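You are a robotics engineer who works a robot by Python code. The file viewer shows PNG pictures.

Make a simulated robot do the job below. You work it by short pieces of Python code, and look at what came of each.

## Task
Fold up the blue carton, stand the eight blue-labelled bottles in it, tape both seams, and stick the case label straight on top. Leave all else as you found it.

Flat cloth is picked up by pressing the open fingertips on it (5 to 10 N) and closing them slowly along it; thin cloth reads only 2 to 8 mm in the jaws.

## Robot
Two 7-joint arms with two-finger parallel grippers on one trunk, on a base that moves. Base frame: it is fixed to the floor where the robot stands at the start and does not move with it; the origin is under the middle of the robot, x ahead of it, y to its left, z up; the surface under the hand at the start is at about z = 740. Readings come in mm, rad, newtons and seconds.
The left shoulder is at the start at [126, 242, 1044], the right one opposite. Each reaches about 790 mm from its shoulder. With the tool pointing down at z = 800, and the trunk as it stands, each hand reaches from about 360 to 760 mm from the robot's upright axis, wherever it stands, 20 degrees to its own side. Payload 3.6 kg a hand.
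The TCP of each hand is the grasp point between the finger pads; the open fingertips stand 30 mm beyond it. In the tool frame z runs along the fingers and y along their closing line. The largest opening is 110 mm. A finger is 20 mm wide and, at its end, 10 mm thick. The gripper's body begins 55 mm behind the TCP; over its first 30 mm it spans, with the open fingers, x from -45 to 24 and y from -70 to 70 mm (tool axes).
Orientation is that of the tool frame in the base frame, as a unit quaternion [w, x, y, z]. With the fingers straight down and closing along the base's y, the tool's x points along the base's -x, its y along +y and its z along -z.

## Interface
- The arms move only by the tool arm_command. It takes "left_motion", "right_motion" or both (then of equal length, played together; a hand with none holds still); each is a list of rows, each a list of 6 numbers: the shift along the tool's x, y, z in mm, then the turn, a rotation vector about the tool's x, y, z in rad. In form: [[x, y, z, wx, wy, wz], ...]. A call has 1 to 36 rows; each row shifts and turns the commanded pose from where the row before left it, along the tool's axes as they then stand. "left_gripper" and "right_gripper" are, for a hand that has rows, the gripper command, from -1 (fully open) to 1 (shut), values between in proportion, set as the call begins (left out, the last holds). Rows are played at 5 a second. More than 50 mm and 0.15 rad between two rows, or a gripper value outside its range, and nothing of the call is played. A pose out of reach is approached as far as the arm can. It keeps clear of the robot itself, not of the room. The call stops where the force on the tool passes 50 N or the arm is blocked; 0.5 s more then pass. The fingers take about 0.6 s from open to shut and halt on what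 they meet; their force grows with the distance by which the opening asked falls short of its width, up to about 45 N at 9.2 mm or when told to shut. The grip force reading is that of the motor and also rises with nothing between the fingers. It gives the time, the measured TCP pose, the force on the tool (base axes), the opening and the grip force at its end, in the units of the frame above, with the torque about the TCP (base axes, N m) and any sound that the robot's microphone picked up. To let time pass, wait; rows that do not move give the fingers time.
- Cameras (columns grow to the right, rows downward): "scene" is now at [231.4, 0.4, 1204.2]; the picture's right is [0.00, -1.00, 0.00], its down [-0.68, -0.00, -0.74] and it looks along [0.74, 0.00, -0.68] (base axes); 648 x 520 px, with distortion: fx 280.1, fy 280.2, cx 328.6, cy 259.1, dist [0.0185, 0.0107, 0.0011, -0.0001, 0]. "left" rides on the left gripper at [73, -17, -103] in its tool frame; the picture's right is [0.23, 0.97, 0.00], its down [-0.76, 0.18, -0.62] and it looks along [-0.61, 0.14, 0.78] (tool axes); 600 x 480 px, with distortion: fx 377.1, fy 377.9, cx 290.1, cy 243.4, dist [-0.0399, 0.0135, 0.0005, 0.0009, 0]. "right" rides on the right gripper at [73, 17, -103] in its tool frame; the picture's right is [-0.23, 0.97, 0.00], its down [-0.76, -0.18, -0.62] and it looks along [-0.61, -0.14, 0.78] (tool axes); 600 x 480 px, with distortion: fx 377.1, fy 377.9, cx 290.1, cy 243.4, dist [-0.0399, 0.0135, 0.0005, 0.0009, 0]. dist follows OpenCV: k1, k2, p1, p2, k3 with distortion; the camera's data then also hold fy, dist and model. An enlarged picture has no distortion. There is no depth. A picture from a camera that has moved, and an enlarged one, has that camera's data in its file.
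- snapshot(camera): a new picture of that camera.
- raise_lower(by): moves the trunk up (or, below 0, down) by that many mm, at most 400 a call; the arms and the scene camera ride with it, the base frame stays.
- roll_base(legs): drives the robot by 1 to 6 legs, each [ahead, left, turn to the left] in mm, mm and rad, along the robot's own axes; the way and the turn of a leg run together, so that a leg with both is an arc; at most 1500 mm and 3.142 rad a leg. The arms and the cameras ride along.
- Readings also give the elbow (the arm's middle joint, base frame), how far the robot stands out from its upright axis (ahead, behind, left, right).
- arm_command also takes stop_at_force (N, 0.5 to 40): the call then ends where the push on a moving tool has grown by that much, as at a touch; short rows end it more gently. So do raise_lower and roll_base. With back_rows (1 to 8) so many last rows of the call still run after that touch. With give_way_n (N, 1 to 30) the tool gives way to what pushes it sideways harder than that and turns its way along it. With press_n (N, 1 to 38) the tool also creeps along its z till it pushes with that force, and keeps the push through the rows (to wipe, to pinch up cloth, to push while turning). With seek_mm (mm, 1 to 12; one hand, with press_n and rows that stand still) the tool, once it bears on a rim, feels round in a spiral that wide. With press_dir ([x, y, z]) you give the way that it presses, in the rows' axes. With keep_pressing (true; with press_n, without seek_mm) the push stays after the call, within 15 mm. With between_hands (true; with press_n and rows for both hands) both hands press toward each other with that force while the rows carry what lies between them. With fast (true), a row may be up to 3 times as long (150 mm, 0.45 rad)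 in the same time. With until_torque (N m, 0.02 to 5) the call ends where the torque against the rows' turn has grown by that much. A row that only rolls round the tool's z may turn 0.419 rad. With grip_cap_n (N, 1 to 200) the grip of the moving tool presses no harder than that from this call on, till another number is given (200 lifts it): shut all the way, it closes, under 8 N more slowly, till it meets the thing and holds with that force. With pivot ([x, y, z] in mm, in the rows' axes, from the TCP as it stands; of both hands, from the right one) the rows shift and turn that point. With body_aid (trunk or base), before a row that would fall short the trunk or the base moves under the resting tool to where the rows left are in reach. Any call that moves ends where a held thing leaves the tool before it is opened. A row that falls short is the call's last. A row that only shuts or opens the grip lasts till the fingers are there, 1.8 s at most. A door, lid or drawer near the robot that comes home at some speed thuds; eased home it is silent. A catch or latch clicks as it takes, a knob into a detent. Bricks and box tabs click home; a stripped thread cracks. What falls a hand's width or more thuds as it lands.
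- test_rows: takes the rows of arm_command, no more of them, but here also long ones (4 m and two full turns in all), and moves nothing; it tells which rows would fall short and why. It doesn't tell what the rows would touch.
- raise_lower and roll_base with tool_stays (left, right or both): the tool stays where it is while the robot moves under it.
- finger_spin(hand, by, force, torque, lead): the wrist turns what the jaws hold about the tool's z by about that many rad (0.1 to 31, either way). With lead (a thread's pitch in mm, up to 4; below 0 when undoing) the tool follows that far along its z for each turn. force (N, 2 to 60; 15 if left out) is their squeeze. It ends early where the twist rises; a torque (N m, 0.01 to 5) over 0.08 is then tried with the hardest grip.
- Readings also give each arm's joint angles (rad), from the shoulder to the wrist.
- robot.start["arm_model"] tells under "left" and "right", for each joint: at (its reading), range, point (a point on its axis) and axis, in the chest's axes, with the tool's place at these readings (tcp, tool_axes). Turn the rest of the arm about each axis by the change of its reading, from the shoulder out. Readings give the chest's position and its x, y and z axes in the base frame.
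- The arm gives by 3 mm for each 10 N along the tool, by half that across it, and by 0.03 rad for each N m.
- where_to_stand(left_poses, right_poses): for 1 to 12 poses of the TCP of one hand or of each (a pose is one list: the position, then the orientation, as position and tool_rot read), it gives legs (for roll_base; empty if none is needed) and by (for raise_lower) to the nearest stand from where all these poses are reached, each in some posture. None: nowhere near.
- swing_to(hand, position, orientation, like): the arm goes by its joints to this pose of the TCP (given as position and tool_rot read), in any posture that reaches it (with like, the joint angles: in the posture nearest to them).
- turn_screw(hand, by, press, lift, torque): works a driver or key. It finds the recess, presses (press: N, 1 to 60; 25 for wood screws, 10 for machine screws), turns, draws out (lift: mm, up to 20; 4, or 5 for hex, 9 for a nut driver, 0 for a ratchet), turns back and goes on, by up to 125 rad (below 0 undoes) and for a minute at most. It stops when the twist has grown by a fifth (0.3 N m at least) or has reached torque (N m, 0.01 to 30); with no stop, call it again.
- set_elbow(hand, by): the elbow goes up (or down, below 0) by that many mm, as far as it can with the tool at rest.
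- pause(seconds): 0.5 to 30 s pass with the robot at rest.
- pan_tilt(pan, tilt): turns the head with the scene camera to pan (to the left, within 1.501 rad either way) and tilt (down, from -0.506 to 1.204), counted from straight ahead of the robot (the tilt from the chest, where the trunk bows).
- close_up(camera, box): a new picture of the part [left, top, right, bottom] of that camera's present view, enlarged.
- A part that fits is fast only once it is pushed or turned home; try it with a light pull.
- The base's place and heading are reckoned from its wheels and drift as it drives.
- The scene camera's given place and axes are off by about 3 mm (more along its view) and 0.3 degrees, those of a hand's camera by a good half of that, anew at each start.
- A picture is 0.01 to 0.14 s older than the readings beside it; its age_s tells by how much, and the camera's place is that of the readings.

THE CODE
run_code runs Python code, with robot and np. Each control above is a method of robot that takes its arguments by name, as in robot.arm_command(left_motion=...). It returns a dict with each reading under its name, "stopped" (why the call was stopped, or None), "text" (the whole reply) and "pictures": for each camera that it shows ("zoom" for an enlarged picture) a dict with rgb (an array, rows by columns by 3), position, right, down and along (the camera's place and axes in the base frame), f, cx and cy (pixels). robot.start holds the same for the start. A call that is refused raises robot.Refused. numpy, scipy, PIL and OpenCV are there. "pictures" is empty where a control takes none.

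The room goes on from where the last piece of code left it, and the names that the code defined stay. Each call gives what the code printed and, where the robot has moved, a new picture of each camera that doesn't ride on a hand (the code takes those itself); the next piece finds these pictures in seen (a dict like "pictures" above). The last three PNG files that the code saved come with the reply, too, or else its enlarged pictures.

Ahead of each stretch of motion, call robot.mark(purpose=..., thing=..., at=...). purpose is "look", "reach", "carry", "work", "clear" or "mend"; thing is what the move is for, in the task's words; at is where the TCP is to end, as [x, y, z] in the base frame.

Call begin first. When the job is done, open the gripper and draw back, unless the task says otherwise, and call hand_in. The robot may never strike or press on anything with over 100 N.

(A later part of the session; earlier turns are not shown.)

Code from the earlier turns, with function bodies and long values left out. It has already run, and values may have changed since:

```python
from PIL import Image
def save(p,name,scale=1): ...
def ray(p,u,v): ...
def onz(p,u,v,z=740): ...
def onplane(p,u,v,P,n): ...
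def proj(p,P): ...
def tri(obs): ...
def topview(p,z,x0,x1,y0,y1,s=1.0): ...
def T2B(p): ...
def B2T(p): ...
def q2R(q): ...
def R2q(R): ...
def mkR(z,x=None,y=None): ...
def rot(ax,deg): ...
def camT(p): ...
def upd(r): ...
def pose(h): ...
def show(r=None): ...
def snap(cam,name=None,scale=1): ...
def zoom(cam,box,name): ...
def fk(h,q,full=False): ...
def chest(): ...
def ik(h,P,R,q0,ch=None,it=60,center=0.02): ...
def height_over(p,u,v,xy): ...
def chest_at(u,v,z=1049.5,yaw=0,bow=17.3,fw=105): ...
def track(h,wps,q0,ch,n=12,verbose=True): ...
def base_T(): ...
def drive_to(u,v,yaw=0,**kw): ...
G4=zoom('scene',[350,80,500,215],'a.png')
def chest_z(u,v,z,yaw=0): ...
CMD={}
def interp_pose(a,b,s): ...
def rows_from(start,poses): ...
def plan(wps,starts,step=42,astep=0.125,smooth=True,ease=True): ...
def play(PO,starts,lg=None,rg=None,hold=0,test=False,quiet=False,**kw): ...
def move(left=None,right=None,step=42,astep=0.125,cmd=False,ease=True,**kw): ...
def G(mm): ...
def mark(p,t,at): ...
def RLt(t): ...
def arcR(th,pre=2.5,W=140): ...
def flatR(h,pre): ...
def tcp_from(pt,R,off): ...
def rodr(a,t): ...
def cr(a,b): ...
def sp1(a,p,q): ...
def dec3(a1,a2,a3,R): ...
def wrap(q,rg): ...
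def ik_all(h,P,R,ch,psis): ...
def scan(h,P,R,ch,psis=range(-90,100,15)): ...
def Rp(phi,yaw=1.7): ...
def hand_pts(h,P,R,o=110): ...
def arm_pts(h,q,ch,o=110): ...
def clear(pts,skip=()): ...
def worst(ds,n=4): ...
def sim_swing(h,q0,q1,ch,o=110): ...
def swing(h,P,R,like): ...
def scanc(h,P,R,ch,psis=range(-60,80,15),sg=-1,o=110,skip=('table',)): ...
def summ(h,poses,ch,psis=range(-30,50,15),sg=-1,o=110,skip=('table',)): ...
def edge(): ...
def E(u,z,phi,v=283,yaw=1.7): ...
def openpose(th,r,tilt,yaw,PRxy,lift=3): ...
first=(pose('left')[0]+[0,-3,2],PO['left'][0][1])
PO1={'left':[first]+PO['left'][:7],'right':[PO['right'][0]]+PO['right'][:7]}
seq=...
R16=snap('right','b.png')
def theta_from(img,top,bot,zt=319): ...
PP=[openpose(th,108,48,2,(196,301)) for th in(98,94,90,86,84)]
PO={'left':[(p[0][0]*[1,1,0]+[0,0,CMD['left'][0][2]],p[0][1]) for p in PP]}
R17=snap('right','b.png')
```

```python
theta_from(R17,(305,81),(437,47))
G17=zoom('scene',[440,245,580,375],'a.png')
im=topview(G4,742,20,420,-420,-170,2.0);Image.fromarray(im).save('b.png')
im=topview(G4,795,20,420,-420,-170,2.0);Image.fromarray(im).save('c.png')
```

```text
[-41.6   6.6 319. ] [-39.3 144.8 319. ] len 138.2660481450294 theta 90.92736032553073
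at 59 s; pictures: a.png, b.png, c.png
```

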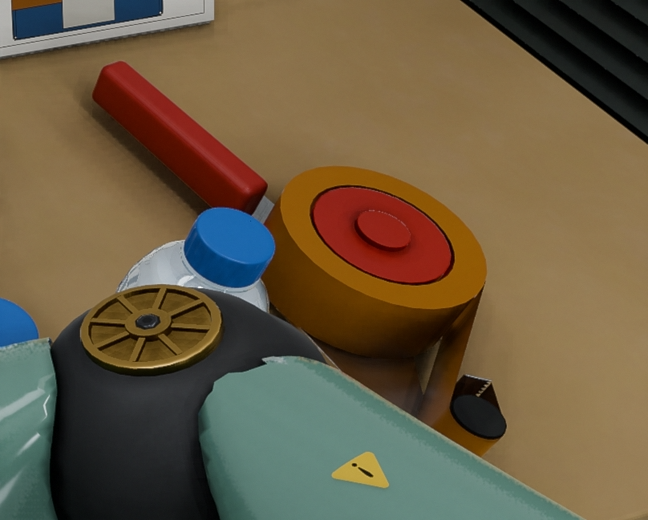

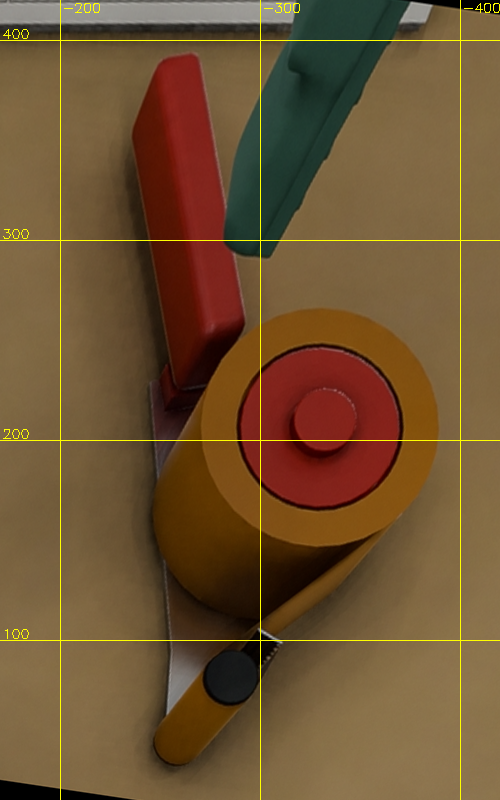

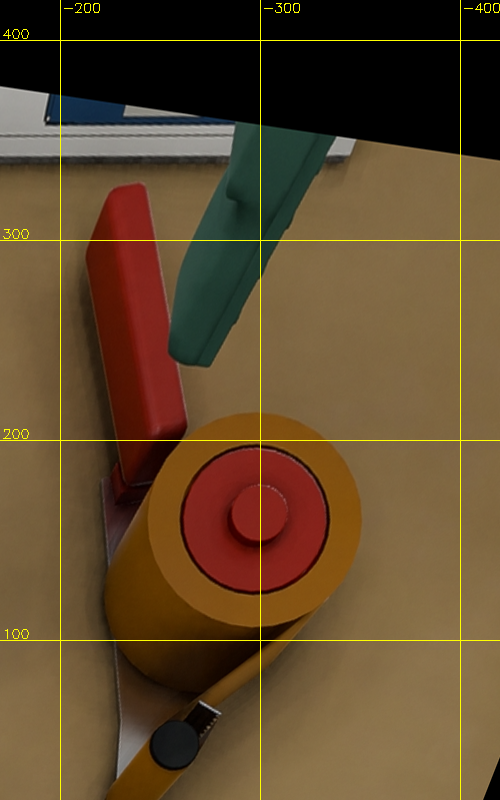

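```python
def gun_pose(roller,al,gam,sx=1,e1=185,e2=-30,tilt=0):
    Y=rot([0,0,1],gam);a=np.radians(al)
    h=Y@np.array([-np.sin(a),0,np.cos(a)]);ld=Y@np.array([-np.cos(a),0,-np.sin(a)]);z=Y@np.array([0,1.,0])
    R=mkR(z*np.cos(np.radians(tilt))-h*np.sin(np.radians(tilt)),x=sx*h)
    return np.array(roller)+e1*h+e2*ld-12*R[:,2],R
def tape_keys(c,gam,top,sx,tilt=0):
    Y=rot([0,0,1],gam);K=[]
    for s,dz,al in[(151,-50,-15),(151,0,-15),(138,12.5,-10),(0,12.5,25),(-138,12.5,50),(-151,-50,58),(-151,-50,30)]:
        K.append(gun_pose(np.array([c[0],c[1],top+dz])+Y@np.array([s,0,0]),al,gam,sx,tilt=tilt))
    return K
def best(h,poses,ch,sg,psis=(-30,-15,0,15,30)):
    out=[]
    for P,R in poses:
        s=[(mg,q) for ps,q,mg,el in ik_all(h,P,R,ch,psis) if np.sign(q[5])==sg]
        out.append((len(s),)+max(s,key=lambda x:x[0]) if s else None)
    return out
for gam in(0,-20,-40):
  for (bu,bv,by) in[(-300,220,0),(-300,150,0),(-300,300,0),(-300,220,15)]:
    ch=chest_z(bu,bv,1200,by)
    for sg in(1,-1):
      for sx in(-1,1):
        b=best('right',tape_keys((190,220),gam,1037,sx),ch,sg)
        if all(x is not None for x in b): print(gam,(bu,bv,by),'sg',sg,'sx',sx,' '.join('%d/%.1f[%.1f,%.1f,%.1f,%.1f]'%(x[0],x[1],x[2][3],x[2][4],x[2][5],x[2][6]) for x in b))
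```

```text
-40 (-300, 220, 0) sg 1 sx -1 6/1.0[1.5,0.2,0.2,1.5] 6/1.0[1.5,-0.1,0.2,1.9] 7/0.9[1.6,-0.4,0.1,2.1] 3/0.2[2.4,2.7,1.0,-1.6] 4/0.1[2.4,2.3,1.9,2.7] 5/0.2[2.3,2.2,1.3,2.3] 3/0.1[2.4,2.4,1.7,-2.8]
-40 (-300, 220, 0) sg 1 sx 1 6/1.0[1.5,-1.3,0.5,-0.6] 6/1.0[1.5,-1.4,0.5,-0.5] 7/0.9[1.6,-1.7,0.5,-0.3] 3/0.2[2.4,2.7,1.0,1.6] 5/0.1[2.4,2.3,1.9,-0.5] 5/0.2[2.3,2.2,1.3,-0.9] 5/0.1[2.4,2.4,1.6,-0.1]
-40 (-300, 220, 0) sg -1 sx -1 6/0.8[1.5,2.1,-0.5,-0.4] 5/0.9[1.5,2.0,-0.5,-0.2] 7/0.9[1.6,1.8,-0.5,-0.0] 6/0.2[2.4,0.7,-1.1,0.8] 5/0.1[2.4,0.4,-1.9,0.8] 5/0.2[2.3,-0.2,-1.3,-0.1] 5/0.1[2.4,0.3,-1.6,0.8]
-40 (-300, 220, 0) sg -1 sx 1 6/0.6[1.5,-2.1,-0.4,1.0] 5/0.6[1.5,-2.2,-0.3,1.3] 6/0.6[1.6,-2.0,-0.2,0.9] 6/0.2[2.4,0.7,-1.1,-2.3] 5/0.1[2.4,0.4,-1.9,-2.4] 5/0.2[2.3,-0.0,-1.6,-2.7] 5/0.1[2.4,0.3,-1.6,-2.3]
-40 (-300, 150, 0) sg 1 sx -1 6/1.0[1.5,0.8,0.1,0.9] 4/0.9[1.5,-0.3,0.1,2.1] 6/0.7[1.6,1.9,0.2,-0.0] 1/0.1[2.2,2.8,1.1,-1.7] 4/0.1[2.1,2.6,1.9,-2.8] 5/0.1[2.0,2.2,1.5,2.7] 3/0.3[2.2,2.5,1.7,-2.6]
-40 (-300, 150, 0) sg 1 sx 1 6/1.0[1.5,-1.7,0.4,-0.3] 6/1.0[1.5,-1.8,0.5,-0.1] 5/0.9[1.6,-2.0,0.3,0.3] 1/0.1[2.2,2.8,1.1,1.5] 5/0.1[2.1,2.5,1.9,0.1] 5/0.1[2.0,2.2,1.5,-0.5] 5/0.3[2.2,2.5,1.7,0.3]
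-40 (-300, 150, 0) sg -1 sx -1 6/1.0[1.5,1.7,-0.4,-0.1] 6/1.0[1.5,1.6,-0.5,0.1] 5/0.9[1.6,1.4,-0.5,0.3] 5/0.3[2.2,0.6,-1.2,0.9] 5/0.1[2.1,0.6,-1.9,1.2] 5/0.1[2.0,-0.1,-1.5,0.4] 5/0.3[2.2,0.3,-1.7,1.4]
-40 (-300, 150, 0) sg -1 sx 1 5/0.7[1.5,-1.6,-0.3,0.5] 4/0.7[1.5,-1.7,-0.2,0.7] 7/0.9[1.6,0.7,-0.1,-2.0] 5/0.3[2.2,0.6,-1.2,-2.2] 5/0.1[2.1,0.6,-1.9,-1.9] 4/0.1[2.0,-0.1,-1.5,-2.7] 5/0.3[2.2,0.3,-1.7,-1.8]
at 59 s; pictures: none, as the robot has not moved
```

```python
def tape_keys(c,gam,top,sx,als=(-12,-12,-8,20,45,52,30)):
    Y=rot([0,0,1],gam);K=[]
    for (s,dz),al in zip([(151,-50),(151,0),(138,12.5),(0,12.5),(-138,12.5),(-151,-50),(-151,-50)],als):
        K.append(gun_pose(np.array([c[0],c[1],top+dz])+Y@np.array([s,0,0]),al,gam,sx))
    return K
def gun_pts(P,R,sx):
    h=sx*R[:,0];z=R[:,2];ld=np.cross(h,z)*1.0
    ld=np.cross(h,z); o=P-185*h+30*ld+12*z
    L=[(0,0,14),(50,-25,30),(103,-60,55),(180,-30,20),(230,-30,20),(275,-30,20)]
    return np.array([np.r_[o+a*h+b*ld+s*z,r] for a,b,r in L for s in(-12,12)])
def torso_d(pts,ch):
    X=(pts[:,:3]-ch[0])@ch[1];lo=np.array([-120,-200,-400]);hi=np.array([125,200,80])
    e=np.maximum(lo-X,X-hi);d=np.linalg.norm(np.maximum(e,0),axis=1)+np.minimum(e.max(1),0)-pts[:,3]
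    d2=np.linalg.norm(X-[10,0,200],axis=1)-110-pts[:,3]
    d3=np.min([np.linalg.norm(X-[19,s*242,0],axis=1)-80-pts[:,3] for s in(1,-1)],0)
    return min(d.min(),d2.min(),d3.min())
def pd(a,b): return (np.linalg.norm(a[:,None,:3]-b[None,:,:3],axis=2)-a[:,None,3]-b[None,:,3]).min()
def hold_pose(c,gam,top,s=0,t=55,lean_dir=90,lean=45):
    Y=rot([0,0,1],gam);tip=np.array([c[0],c[1],top+7])+Y@np.array([s,t,0])
    d=rot([0,0,1],gam+lean_dir)@np.array([1.,0,0]);z=-d*np.sin(np.radians(lean))-np.array([0,0,np.cos(np.radians(lean))])
    R=mkR(z,x=np.array([0,0,1.])) ; return tip-30*z,R
P,R=gun_pose([0,0,0],20,0,1);print(gun_pts(P,R,1)[:2])
res=[]
for gam in(-30,-45,-60):
 for xc in(440,490,540):
  for yc in(-120,-60,0,60):
   for zs in(1150,1280):
    ch=chest_z(0,0,zs);K=tape_keys((xc,yc),gam,1037,-1)
    b=best('right',K,ch,-1,(-15,0,15,30))
    if any(x is None for x in b): continue
    Pl,Rl=hold_pose((xc,yc),gam,1037,-30,55,115)
    sl=[s for R_ in(Rl,Rl@rot([0,0,1],180)) for s in ik_all('left',Pl,R_,ch,(0,15)) if s[1][5]<0]
    if not sl: continue
    ql=max(sl,key=lambda s:s[2])[1];lp=arm_pts('left',ql,ch,0)
    dt=min(min(torso_d(gun_pts(P,R,-1),ch),torso_d(hand_pts('right',P,R,22),ch)) for P,R in K);dl=min(pd(gun_pts(P,R,-1),lp) for P,R in K)
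    res.append((gam,xc,yc,zs,round(min(x[1] for x in b),2),round(min(x[2][3] for x in b),2),round(max(x[2][3] for x in b),2),round(ql[3],2),int(dt),int(dl)))
for r_ in res: print(r_)
```

```text
[[  0. -12.  -0.  14.]
 [  0.  12.  -0.  14.]]
(-30, 440, 60, 1150, np.float64(0.01), np.float64(1.65), np.float64(2.5), np.float64(1.99), -144, -18)
(-30, 440, 60, 1280, np.float64(0.14), np.float64(1.31), np.float64(2.38), np.float64(1.73), -90, 14)
(-30, 490, 0, 1280, np.float64(0.03), np.float64(0.94), np.float64(2.48), np.float64(1.49), -40, 14)
(-30, 490, 60, 1150, np.float64(0.08), np.float64(1.39), np.float64(2.43), np.float64(1.77), -95, 7)
(-30, 490, 60, 1280, np.float64(0.21), np.float64(0.95), np.float64(2.3), np.float64(1.48), -40, 14)
(-30, 540, 60, 1150, np.float64(0.18), np.float64(1.05), np.float64(2.34), np.float64(1.52), -46, 14)
(-45, 440, -60, 1280, np.float64(0.01), np.float64(1.64), np.float64(2.5), np.float64(1.4), -88, 14)
(-45, 440, 0, 1280, np.float64(0.12), np.float64(1.7), np.float64(2.39), np.float64(1.45), -88, 14)
(-45, 440, 60, 1280, np.float64(0.16), np.float64(1.71), np.float64(2.27), np.float64(1.45), -88, 6)
(-45, 490, -60, 1280, np.float64(0.1), np.float64(1.38), np.float64(2.42), np.float64(1.08), -38, 14)
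(-45, 490, 0, 1150, np.float64(0.13), np.float64(1.76), np.float64(2.39), np.float64(1.49), -93, 4)
(-45, 490, 0, 1280, np.float64(0.29), np.float64(1.44), np.float64(2.23), np.float64(1.14), -38, 14)
(-45, 490, 60, 1280, np.float64(0.22), np.float64(1.46), np.float64(2.11), np.float64(1.14), -38, 3)
(-45, 540, -60, 1150, np.float64(0.03), np.float64(1.46), np.float64(2.48), np.float64(1.13), -44, 14)
(-45, 540, -60, 1280, np.float64(0.21), np.float64(1.06), np.float64(2.31), np.float64(0.55), 11, 0)
(-45, 540, 0, 1280, np.float64(0.39), np.float64(1.14), np.float64(2.13), np.float64(0.66), 11, -11)
(-60, 440, -60, 1280, np.float64(0.02), np.float64(1.98), np.float64(2.49), np.float64(1.03), -62, -4)
(-60, 440, 0, 1280, np.float64(0.12), np.float64(1.78), np.float64(2.37), np.float64(1.11), -62, -19)
at 59 s; pictures: none, as the robot has not moved
```

```python
def standpose(phi,u,v,yaw=1.7,lift=3):
    f=np.radians(phi);return (np.array([u,v,740+lift+322*np.sin(f)+149*np.cos(f)]),Rp(phi,yaw))
def RLh(tilt,yaw): return rot([0,0,1],yaw)@mkR([0,-np.sin(np.radians(tilt)),-np.cos(np.radians(tilt))],x=[0,1,0])
wr=[CMD['right'],standpose(0,196,301),standpose(10,206,301),standpose(20,226,303),standpose(30,246,308),standpose(40,262,315),standpose(50,272,322)]
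wl=[([306,450,810],RLh(48,2)),([300,490,835],RLh(48,2)),([290,520,890],RLh(48,0)),([275,535,950],RLh(48,0)),([260,540,1000],RLh(48,0)),([250,540,1030],RLh(48,0)),([245,535,1040],RLh(48,0))]
move(wl,wr,cmd=True,step=30,astep=0.09,test=True)
ch=chest();summ('right',wr[2:],ch,o=3);summ('left',wl[1::2],ch,o=3)
ch2=chest_z(-297,330,1148,8);print('new base');summ('right',[wr[-1],standpose(70,285,335),standpose(90,288,345)],ch2,o=3);summ('left',wl[-1:],ch2,o=3)
```

```text
every row is in reach
   r -30:b3=35/0.3 -15:b3=35/0.3 0:b3=35/0.4 15:b3=35/0.3 30:b3=35/0.3 45:b3=35/0.2 q4=1.70
   r -30:b1=40/0.3 -15:b1=36/0.3 0:b3=56/0.3 15:b3=56/0.3 30:b3=56/0.3 45:b3=56/0.2 q4=1.70
   r -30:b1=49/0.2 -15:b1=85/0.3 0:b3=102/0.3 15:b3=102/0.3 30:b3=102/0.2 45:b3=102/0.2 q4=1.59
   r -30:b1=102/0.2 -15:b1=141/0.2 0:b3=142/0.2 15:b3=142/0.2 30:b3=142/0.2 45:b3=142/0.1 q4=1.40
   r -30:b1=149/0.1 -15:b3=176/0.1 0:b3=176/0.2 15:b3=176/0.1 30:b3=176/0.1 45:b3=176/0.0 q4=1.16
   l -30:B4121/0.5 -15:B4123/0.3 0:B4123/0.1 q4=1.23
   l -30:B4144/0.4 -15:B4144/0.2 0:B4144/0.1 45:B4144/0.1 q4=1.43
   l -30:B4163/0.3 -15:B4163/0.2 0:B4163/0.1 45:B4163/0.1 q4=1.57
new base
   r -30:b1=107/0.4 -15:b1=158/0.6 0:b3=176/0.6 15:b3=176/0.6 30:b3=176/0.5 45:b3=176/0.3 q4=1.87
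   r -30:b1=151/0.3 -15:b1=183/0.7 0:b1=211/0.7 15:b3=219/0.7 30:b3=219/0.5 45:b3=219/0.3 q4=1.50
   r -30:b1=159/0.2 -15:b1=182/0.5 0:b1=202/0.4 15:b3=212/0.3 30:b3=212/0.1 q4=1.13
   l -30:B4162/0.4 -15:B4162/0.3 0:B4162/0.1 45:B4162/0.1 q4=1.37
at 59 s; pictures: scene
```

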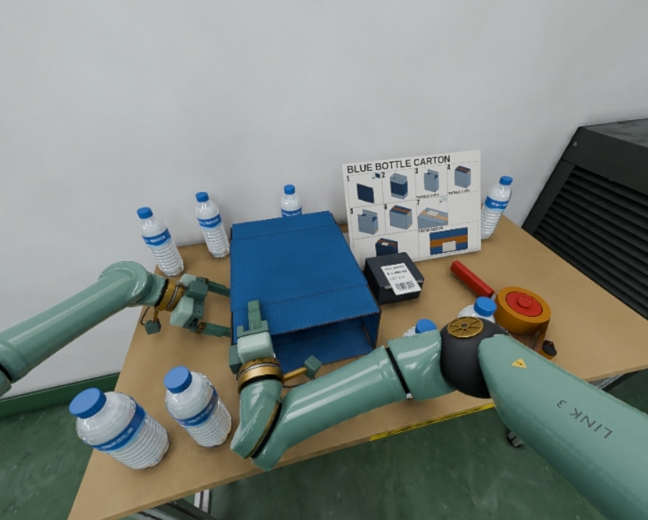

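```python
mark("carry","blue carton",[288,345,1064])
move(wl[:4],wr[:4],cmd=True,step=30,astep=0.09,hold=2)
R18=snap('right','b.png')
```

```text
t 61.2 stopped: None
left p [276.  536.4 948.4] z [0.01, -0.74, -0.67] x [0.0, 0.67, -0.74] F [0.2 0.5 0.4] M [-0.02, 0.01, 0.0] open 110.0 gf 0.0
   q [1.08, 1.23, -0.89, 1.44, 2.61, -1.54, -0.86] elbow [  -2.7  753.4 1079.4]
right p [223.3 305.6 994.1] z [0.94, 0.03, -0.34] x [0.03, -1.0, -0.0] F [-0.9 -0.1 -0.4] M [0.1, 0.21, -0.03] open 3.1 gf 44.9
   q [1.52, -0.08, -1.64, 1.71, 0.7, -1.85, 0.59] elbow [   9.5   13.6 1071.2]
  >> left_mean force: [0.24, 0.23, 0.06]
  >> right_mean force: [-0.1, 0.27, -1.59]
  >> left joints allow a turn about the tool's z of: [2.967, -4.014]
  >> right joints allow a turn about the tool's z of: [2.793, -4.189]
at 61 s; pictures: scene, b.png
```

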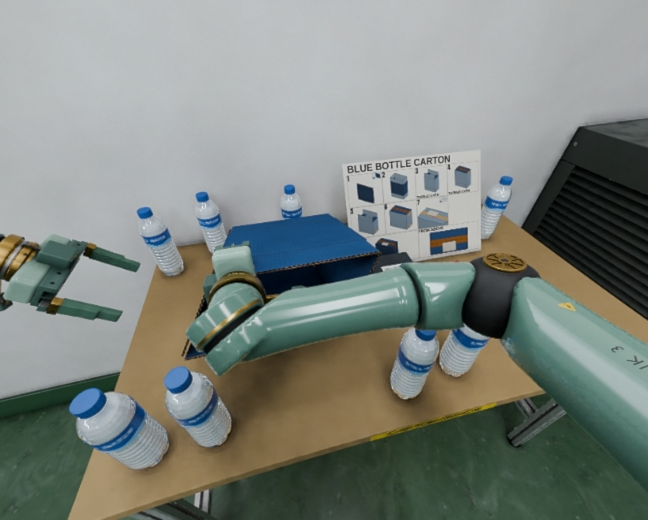

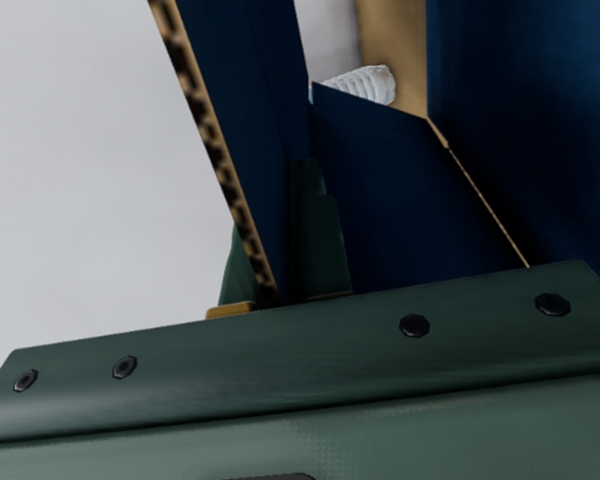

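```python
theta_from(R18,(313,82),(428,119))
move(wl[4:],wr[4:],cmd=True,step=35,astep=0.11,quiet=True)
drive_to(-297,330,8,tool_stays="both"); show()
S19=snap('scene')
```

```text
[-43.7  15.6 319. ] [-113.1  135.9  319. ] len 138.87985023019502 theta 60.04885253053691
base [-298.341, 328.304, 0.138] stopped None
t 66.6 stopped: None
left p [ 247.5  536.6 1040.9] z [0.01, -0.74, -0.67] x [-0.0, 0.67, -0.74] F [-1.  -0.2  0.2] M [-0.0, -0.02, 0.02] open 110.0 gf 0.0
   q [1.46, 0.64, -0.99, 1.38, 2.51, -1.76, -0.46] elbow [ -14.4  780.3 1083.3]
right p [ 272.9  325.4 1085.9] z [0.64, 0.02, -0.77] x [0.03, -1.0, -0.0] F [-0.6  0.3 -0.8] M [0.1, 0.05, 0.05] open 3.1 gf 44.4
   q [1.79, 0.43, -1.33, 1.87, 1.73, -2.17, 0.61] elbow [ 129.9   40.  1163.3]
at 67 s; pictures: scene
```

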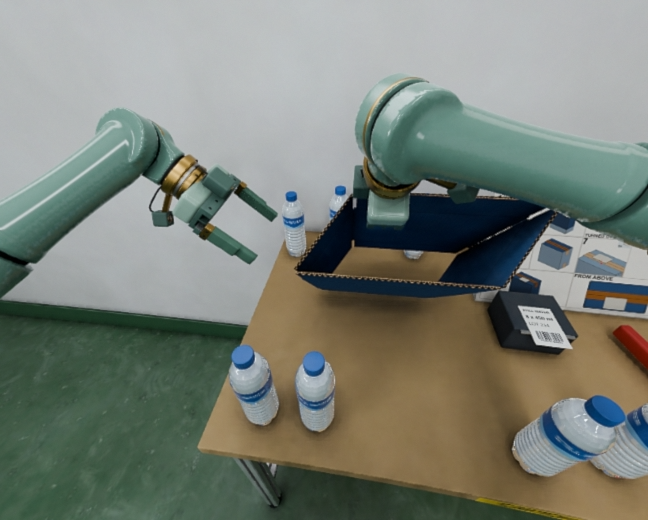

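```python
GR=np.array([288.,345,1068])
def wallpose(th,r=100,gap=0,z=992,tilt=55,g=GR,yw=1.7):
    t=np.radians(th);Y=rot([0,0,1],yw)
    Q=g*[1,1,0]+Y@np.array([-r*np.sin(t)+(1.5+gap)*np.cos(t),41+r*np.cos(t)+(1.5+gap)*np.sin(t),z])
    R=RLh(tilt,yw+(th-90)*0.85);return (Q-R@np.array([-10,0,30]),R)
wr=[standpose(60,280,330,lift=4),standpose(70,285,336,lift=4),standpose(80,288,342,lift=5),(GR,Rp(90))]
wl=[([250,535,1035],RLh(50,-5)),([255,535,1025],RLh(52,-12)),wallpose(58,gap=50),wallpose(58,gap=28)]
ch=chest();summ('left',[wallpose(t) for t in(60,90,120,140)],ch,o=3)
qr=[s[1] for s in ik_all('right',GR,Rp(90),ch,[0]) if s[1][5]<0][0]
for t in(100,120,140,150):
    ql=[s[1] for s in ik_all('left',*wallpose(t),ch,[-10]) if s[1][5]<0][0];print(t,pd(arm_pts('left',ql,ch,0),arm_pts('right',qr,ch,3)))
move(wl,wr,step=35,astep=0.11,lg=1,hold=2)
R19=snap('right','b.png');L19=snap('left','a.png')
```

```text
l -30:b3=115/0.2 -15:b3=115/0.0 45:b3=115/0.2 q4=1.24
   l -30:B474/0.7 -15:B474/0.6 0:B474/0.4 15:B474/0.1 45:B474/0.1 q4=1.76
   l -30:B439/0.5 -15:B439/0.5 0:B439/0.5 15:B439/0.5 30:B439/0.4 45:B440/0.2 q4=2.01
   l -30:b3=32/0.5 -15:b3=32/0.5 0:b3=32/0.5 15:b3=32/0.5 30:b3=32/0.5 45:b3=32/0.3 q4=2.02
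100 69.4311802675229
120 56.801328559539385
140 44.67752020627813
150 38.05506176620054
t 69.5 stopped: None
left p [ 227.3  490.9 1000.7] z [-0.35, -0.74, -0.57] x [0.25, 0.51, -0.82] F [-0.5 -0.7  1. ] M [0.02, -0.01, 0.01] open 0.0 gf 34.6
   q [1.43, 0.41, -1.03, 1.09, 2.81, -2.12, -0.7] elbow [  23.1  719.2 1062.3]
right p [ 285.   344.1 1067.6] z [0.0, 0.0, -1.0] x [0.03, -1.0, -0.0] F [ 0.7  0.4 -1.8] M [0.06, -0.11, -0.01] open 3.1 gf 45.1
   q [1.86, 0.21, -1.36, 1.16, 2.42, -2.3, 0.34] elbow [ 133.1  107.8 1183.4]
  >> left_mean force: [-0.06, 0.01, 0.26]
  >> right_mean force: [-0.02, 0.02, -2.07]
  >> left joints allow a turn about the tool's z of: [2.967, -3.665]
  >> right joints allow a turn about the tool's z of: [3.142, -3.665]
at 70 s; pictures: scene, b.png, a.png
```

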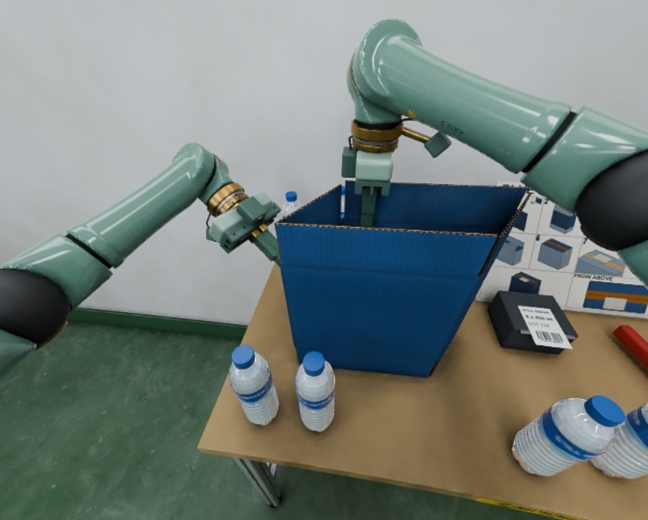

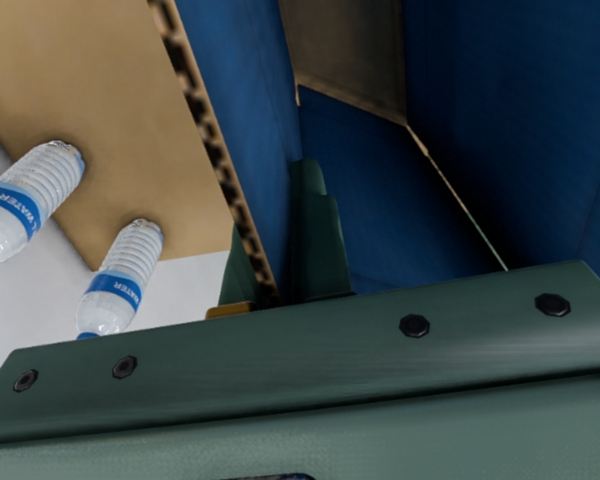

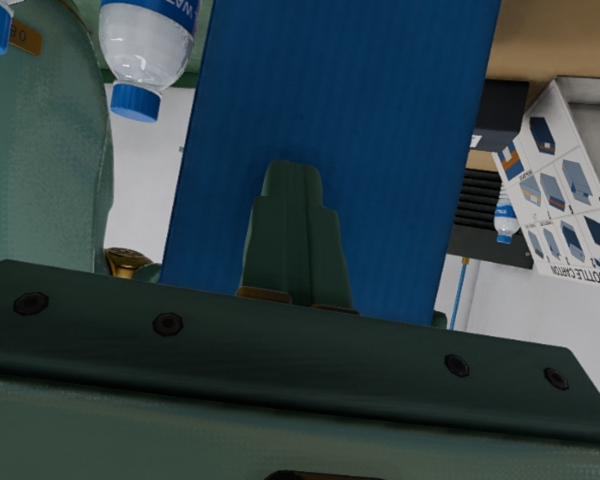

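```python
theta_from(R19,(299,85),(407,125))
GR=pose('right')[0].copy()
mark("work","blue carton",wallpose(135,g=GR)[0])
move(left=[wallpose(58,gap=3,g=GR)]+[wallpose(t,g=GR) for t in(65,75,85,95,105,115,125,135)],step=16,astep=0.1,hold=3)
R20=snap('right','b.png');S20=snap('scene','a.png',1.5)
```

```text
[-44.5  -1.2 319. ] [-115.9  110.6  319. ] len 132.68738621886453 theta 57.44137775699524
t 73.2 stopped: None
left p [ 194.3  337.1 1001.7] z [0.53, -0.63, -0.57] x [-0.37, 0.44, -0.82] F [-1.2  5.3 -0.7] M [0.07, 0.01, 0.06] open 0.0 gf 34.6
   q [1.22, 0.38, -1.11, 2.04, 1.16, -1.31, 0.83] elbow [   1.8  708.9 1004. ]
right p [ 285.7  342.2 1067.2] z [0.0, -0.01, -1.0] x [0.04, -1.0, 0.01] F [ 1.9 -4.9  0.2] M [-0.18, -0.17, 0.42] open 3.1 gf 44.9
   q [1.87, 0.2, -1.37, 1.15, 2.42, -2.32, 0.33] elbow [ 134.2  108.9 1187.4]
  >> left_mean force: [-2.33, 5.47, -0.3]
  >> right_mean force: [2.26, -5.47, -0.97]
  >> left joints allow a turn about the tool's z of: [5.934, -2.443]
at 73 s; pictures: scene, b.png, a.png
```

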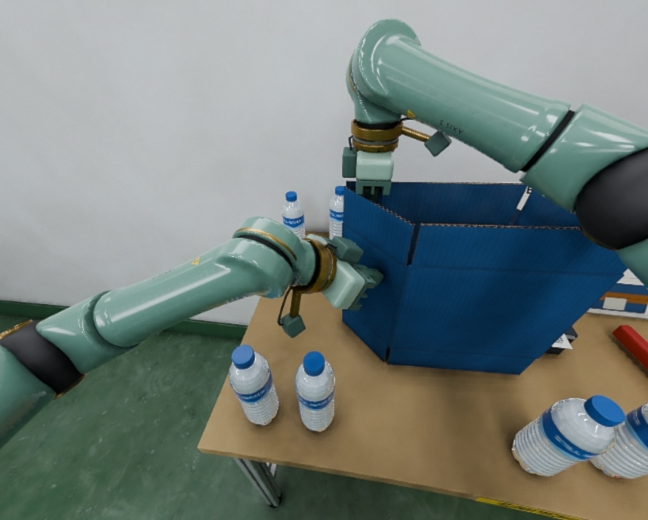

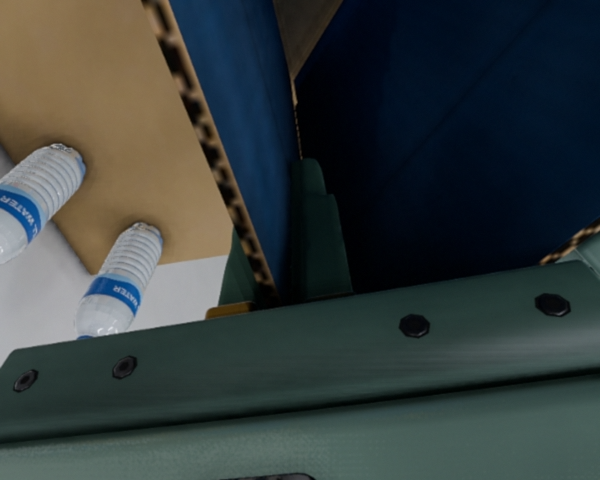

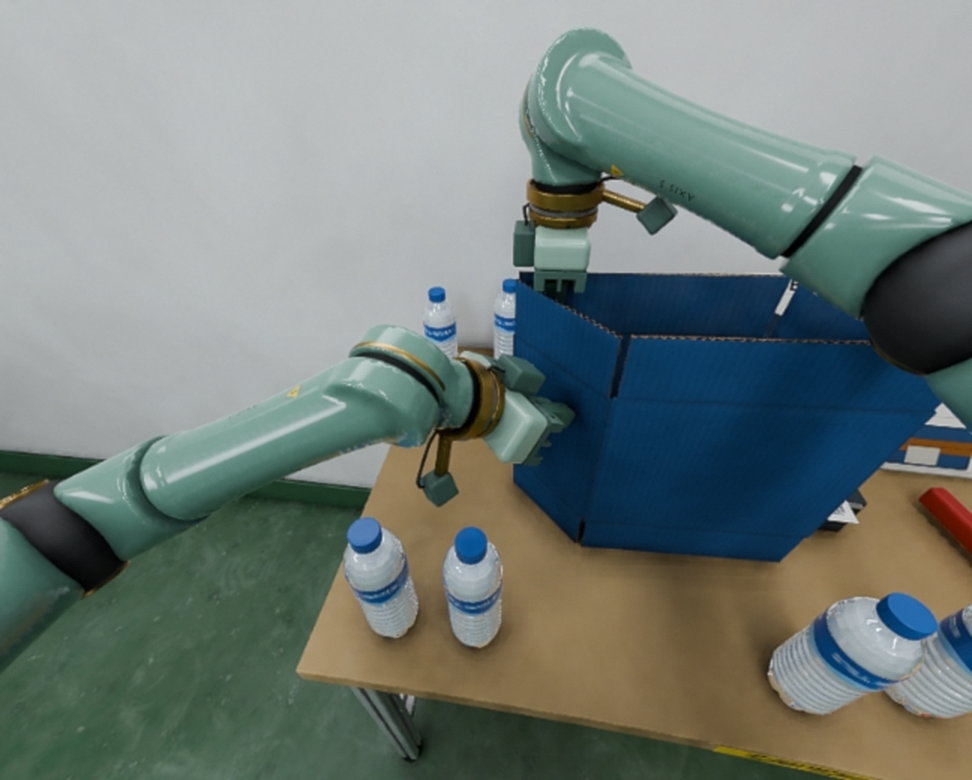

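```python
def topc(img,uvs,z):
    return [onz(img,*uv,z) for uv in uvs]
A_,B_,D_=onz(S20,628/1.5,336/1.5,1111),onz(S20,870/1.5,341/1.5,1111),onz(S20,519/1.5,274/1.5,1111)
def ang(a,b): return np.degrees(np.arctan2(b[1]-a[1],b[0]-a[0]))
print(A_,B_,D_,'theta',(ang(A_,D_)-ang(A_,B_))%360)
move(left=[wallpose(t,g=GR) for t in(120,105,92,80)],cmd=True,step=22,astep=0.12,hold=3)
R21=snap('right','b.png');S21=snap('scene','a.png',1.5)
```

```text
[ 186.9  282.9 1111. ] [ 205.3   92.9 1111. ] [ 287.8  383.4 1111. ] theta 129.37427963683876
t 75.5 stopped: None
left p [ 187.3  430.  1002.8] z [-0.1, -0.81, -0.58] x [0.06, 0.57, -0.82] F [-0.2 -0.7  0.4] M [-0.01, 0.0, 0.01] open 0.0 gf 34.8
   q [1.29, 0.55, -1.0, 1.64, 2.37, -1.51, -0.47] elbow [ -13.9  755.5 1038.9]
right p [ 285.3  344.3 1067. ] z [-0.0, 0.0, -1.0] x [0.03, -1.0, -0.0] F [-0.4 -0.9 -1. ] M [0.17, -0.14, 0.03] open 3.1 gf 45.0
   q [1.87, 0.21, -1.36, 1.15, 2.42, -2.3, 0.34] elbow [ 131.6  106.5 1188.7]
  >> left_mean force: [-0.37, 0.35, 0.17]
  >> right_mean force: [-0.19, -0.3, -1.31]
  >> left joints allow a turn about the tool's z of: [3.316, -4.014]
at 76 s; pictures: scene, b.png, a.png
```

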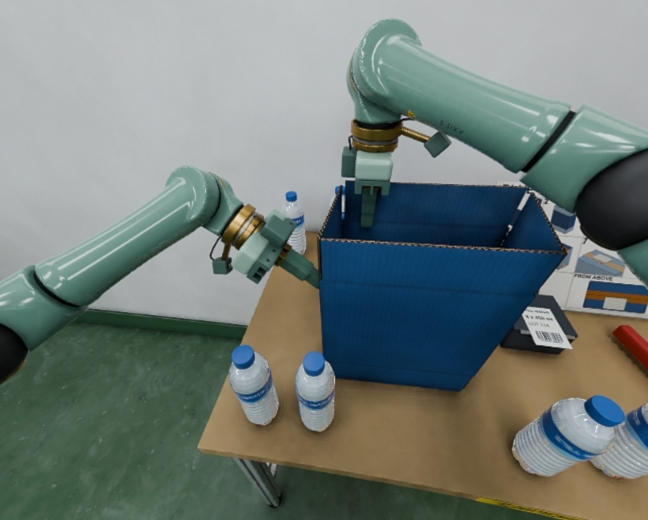

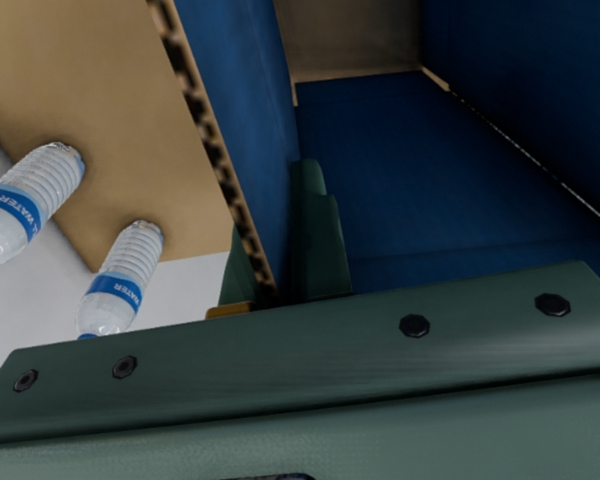

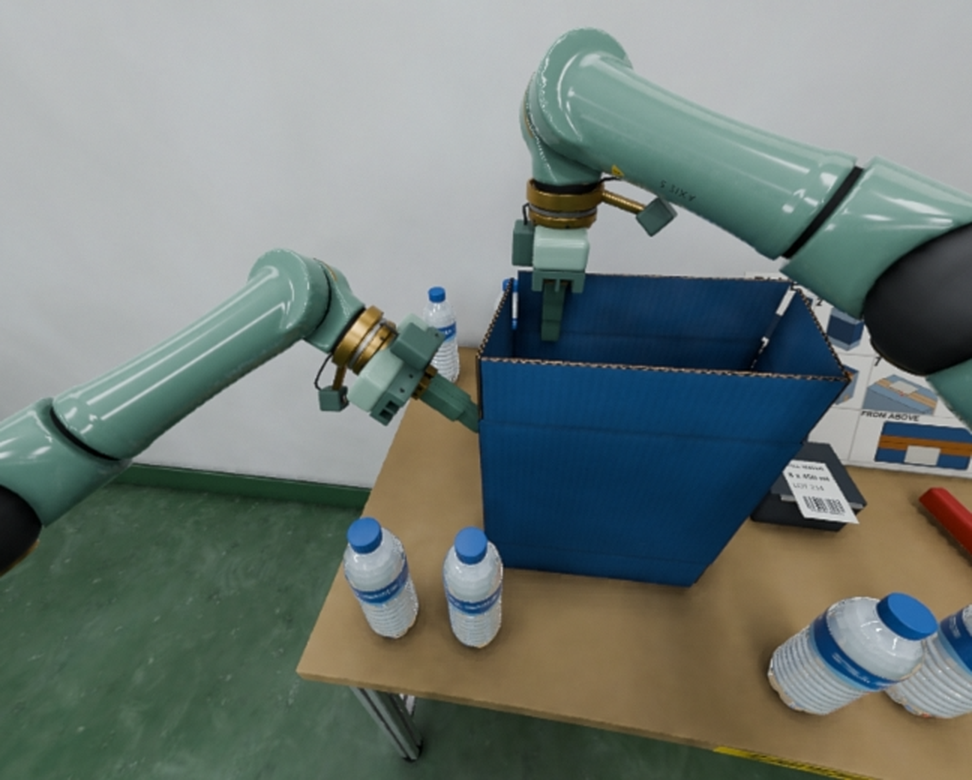

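```python
theta_from(R21,(296,83),(420,70))
Z21=zoom('scene',[305,160,585,290],'a.png')
pts={'A':(484,360),'B':(848,379),'C':(790,281),'D':(518,274),'Am':(479,353),'Dm':(512,279),'Bm':(850,375),'Cm':(797,287)}
M={k:onz(S21,u/1.5,v/1.5,1110) for k,(u,v) in pts.items()}
for k in M: print(k,M[k])
print('AB',ang(M['A'],M['B']),'DC',ang(M['D'],M['C']),'AD',ang(M['A'],M['D']),'BC',ang(M['B'],M['C']))
print('bottom',onz(S21,693/1.5,586/1.5,740),onz(S21,500/1.5,567/1.5,740))
```

```text
[-41.4  -3.4 319. ] [-57.9 127.6 319. ] len 132.04509091995345 theta 82.8416342047338
A [ 139.2  397.1 1110. ]
B [ 153.1  131.4 1110. ]
C [ 309.4  114.  1110. ]
D [ 289.7  384.6 1110. ]
Am [ 147.7  402.5 1110. ]
Dm [ 277.7  389.7 1110. ]
Bm [ 158.3  127.8 1110. ]
Cm [ 297.   112.1 1110. ]
AB -86.9948127701378 DC -85.83229854735582 AD -4.732779084079516 BC -6.347110266745902
bottom [167.2 125.3 740. ] [155.7 382.5 740. ]
at 76 s; pictures: a.png
```

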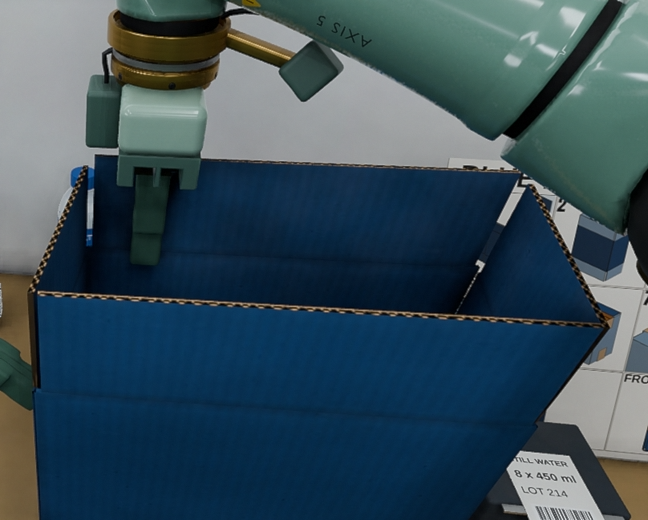

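```python
mark("work","blue carton",wallpose(145,g=GR)[0])
move(left=[wallpose(t,g=GR) for t in(92,105,118,130,139,145)],cmd=True,step=22,astep=0.12,hold=2)
S22=snap('scene','c.png',1.5)
move(left=[wallpose(t,g=GR) for t in(130,115,100,90)]+[wallpose(88,g=GR,gap=15)],cmd=True,step=22,astep=0.12,hold=2)
R22=snap('right','b.png');S23=snap('scene','a.png',1.5)
```

```text
t 78.0 stopped: None
left p [ 199.2  322.8 1001.3] z [0.61, -0.53, -0.58] x [-0.44, 0.38, -0.81] F [-11.8  10.8  -3.8] M [0.17, 0.16, 0.02] open 0.0 gf 35.1
   q [1.27, 0.31, -1.18, 2.04, 1.05, -1.44, 1.11] elbow [  17.1  686.1 1015.2]
right p [ 289.   340.  1069.3] z [0.02, -0.03, -1.0] x [0.06, -1.0, 0.03] F [10.6 -9.9  1.6] M [-0.52, -0.55, 0.94] open 3.7 gf 45.2
   q [1.87, 0.2, -1.37, 1.15, 2.41, -2.33, 0.32] elbow [ 129.3  109.  1184.8]
  >> left_mean force: [-13.63, 9.29, -3.71]
  >> right_mean force: [12.99, -9.1, 2.36]
  >> left joints allow a turn about the tool's z of: [5.934, -2.443]
t 80.3 stopped: None
left p [ 184.   428.8 1001. ] z [0.0, -0.82, -0.58] x [-0.01, 0.58, -0.82] F [ 0.1 -0.  -0.6] M [-0.02, -0.02, 0.02] open 0.0 gf 35.0
   q [1.29, 0.62, -1.05, 1.75, 2.26, -1.34, -0.4] elbow [ -23.7  776.4 1039.4]
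right p [ 285.9  343.  1067.8] z [0.0, 0.0, -1.0] x [0.03, -1.0, 0.0] F [ 0.8 -0.  -1.3] M [0.14, -0.09, 0.0] open 3.2 gf 44.7
   q [1.87, 0.21, -1.36, 1.15, 2.42, -2.3, 0.34] elbow [ 132.2  107.  1182.5]
  >> left_mean force: [0.38, -0.11, 0.46]
  >> right_mean force: [0.05, 0.05, -1.8]
  >> left joints allow a turn about the tool's z of: [3.316, -4.014]
at 80 s; pictures: scene, c.png, b.png, a.png
```

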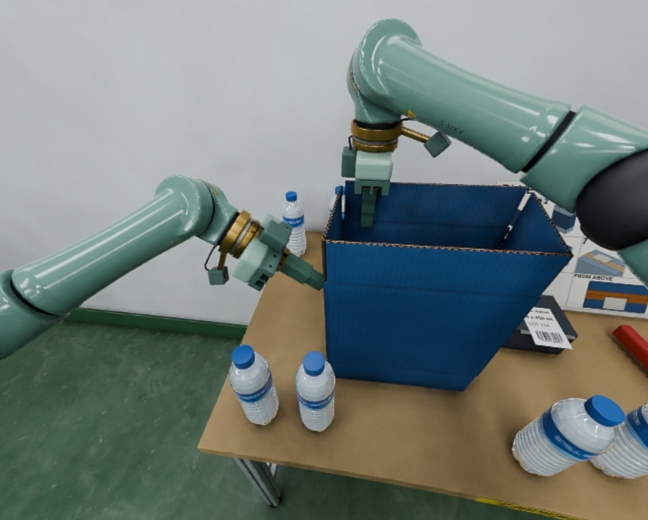

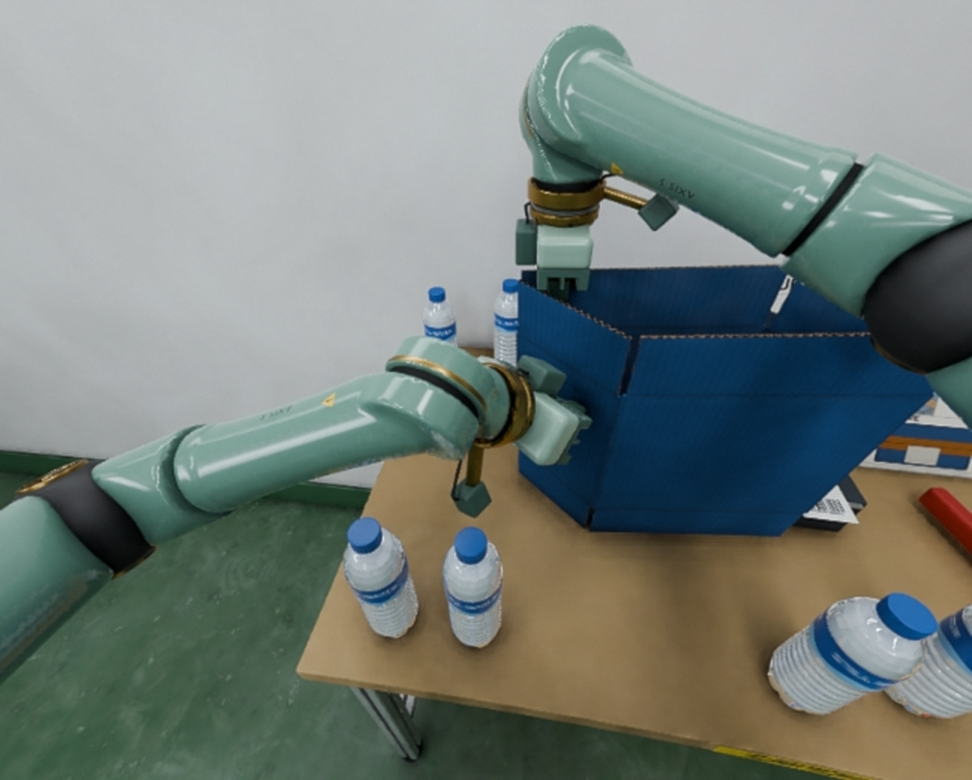

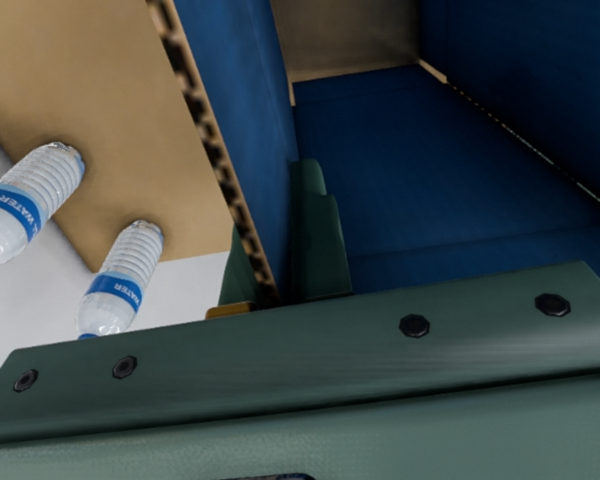

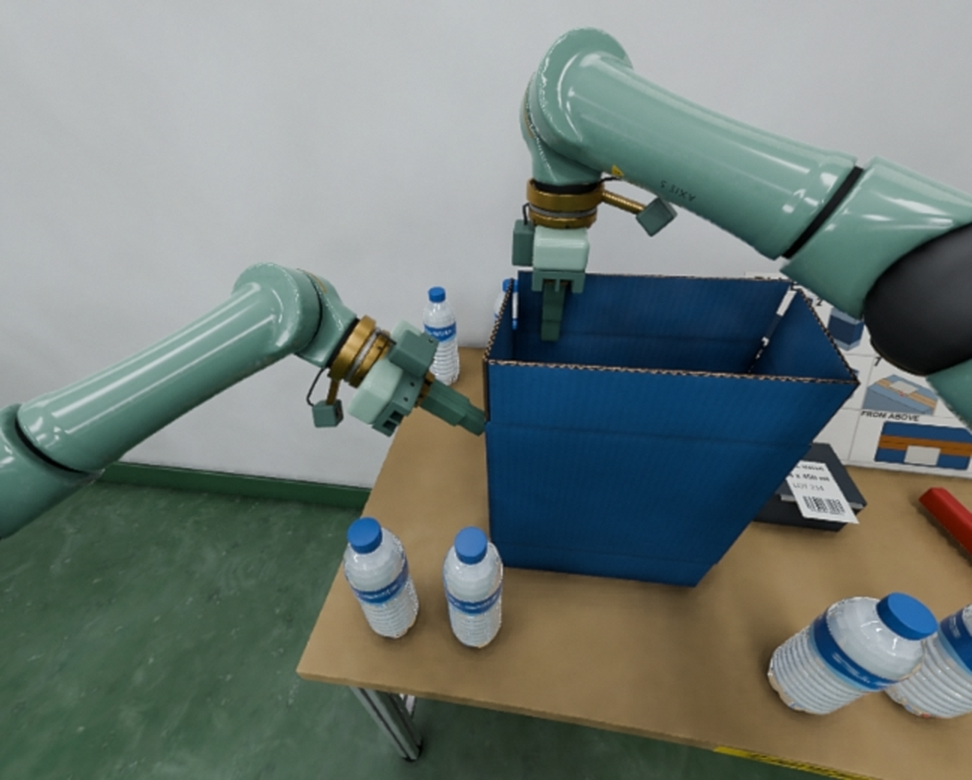

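```python
theta_from(R22,(293,82),(418,64))
mark("mend","blue carton",[288,255,1056])
P,R=pose('right')
move(right=[(P+[0,0,-10],Rp(90))],step=2,ease=False,stop_at_force=2.5)
```

```text
[-41.4  -5.2 319. ] [-53.  126.7 319. ] len 132.36346519459437 theta 84.96838422585527
t 81.4 stopped: stopped in row 3 (right hand): the force on the tool changed by as much as was asked; the commanded pose now lies on the row's line, as far along as the tool got
left p [ 184.   428.8 1001. ] z [0.0, -0.82, -0.58] x [-0.01, 0.58, -0.82] F [ 0.2 -0.5  0. ] M [0.01, -0.03, 0.01] open 0.0 gf 34.3
   q [1.3, 0.62, -1.05, 1.75, 2.25, -1.34, -0.39] elbow [ -23.7  776.4 1039.4]
right p [ 285.4  344.7 1066.6] z [0.0, 0.0, -1.0] x [0.03, -1.0, 0.0] F [ 0.1  0.4 -1. ] M [0.19, -0.1, -0.01] open 3.2 gf 45.1
   q [1.86, 0.21, -1.36, 1.15, 2.42, -2.3, 0.34] elbow [ 128.9  110.3 1185.2]
  >> right joints allow a turn about the tool's z of: [3.142, -3.665]
  >> stopped in row 3 (right hand): the force on the tool changed by as much as was asked; the commanded pose now lies on the row's line, as far along as the tool got
at 81 s; pictures: scene
```

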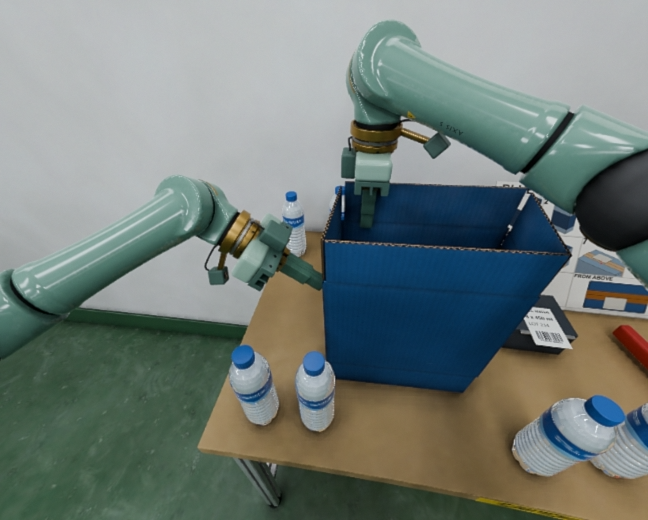

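```python
P,R=pose('right')
move(right=[(P+[1,0,-3],Rp(90))],step=1.5,ease=False,quiet=True)
move(right=[(P+[7,-1,-5],Rp(90))],rg=G(36),step=2.5,ease=False,cmd=True,hold=2)
R24=snap('right','b.png');S24=zoom('scene',[305,160,585,400],'a.png')
```

```text
t 83.5 stopped: None
left p [ 183.9  428.9 1001. ] z [-0.0, -0.82, -0.58] x [-0.01, 0.58, -0.82] F [-0.6  0.1  0.2] M [0.02, -0.02, -0.03] open 0.0 gf 34.7
   q [1.3, 0.62, -1.05, 1.75, 2.25, -1.34, -0.39] elbow [ -23.7  776.4 1039.4]
right p [ 294.   342.7 1060.8] z [-0.0, -0.01, -1.0] x [0.03, -1.0, 0.01] F [-0.1  0.6 -0.3] M [-0.01, -0.01, 0.0] open 36.3 gf 0.0
   q [1.85, 0.19, -1.36, 1.1, 2.39, -2.3, 0.3] elbow [ 133.   115.6 1181.7]
  >> left_mean force: [0.09, -0.76, 0.09]
  >> right_mean force: [-0.09, 0.12, 0.36]
  >> right joints allow a turn about the tool's z of: [3.142, -3.665]
at 84 s; pictures: scene, b.png, a.png
```

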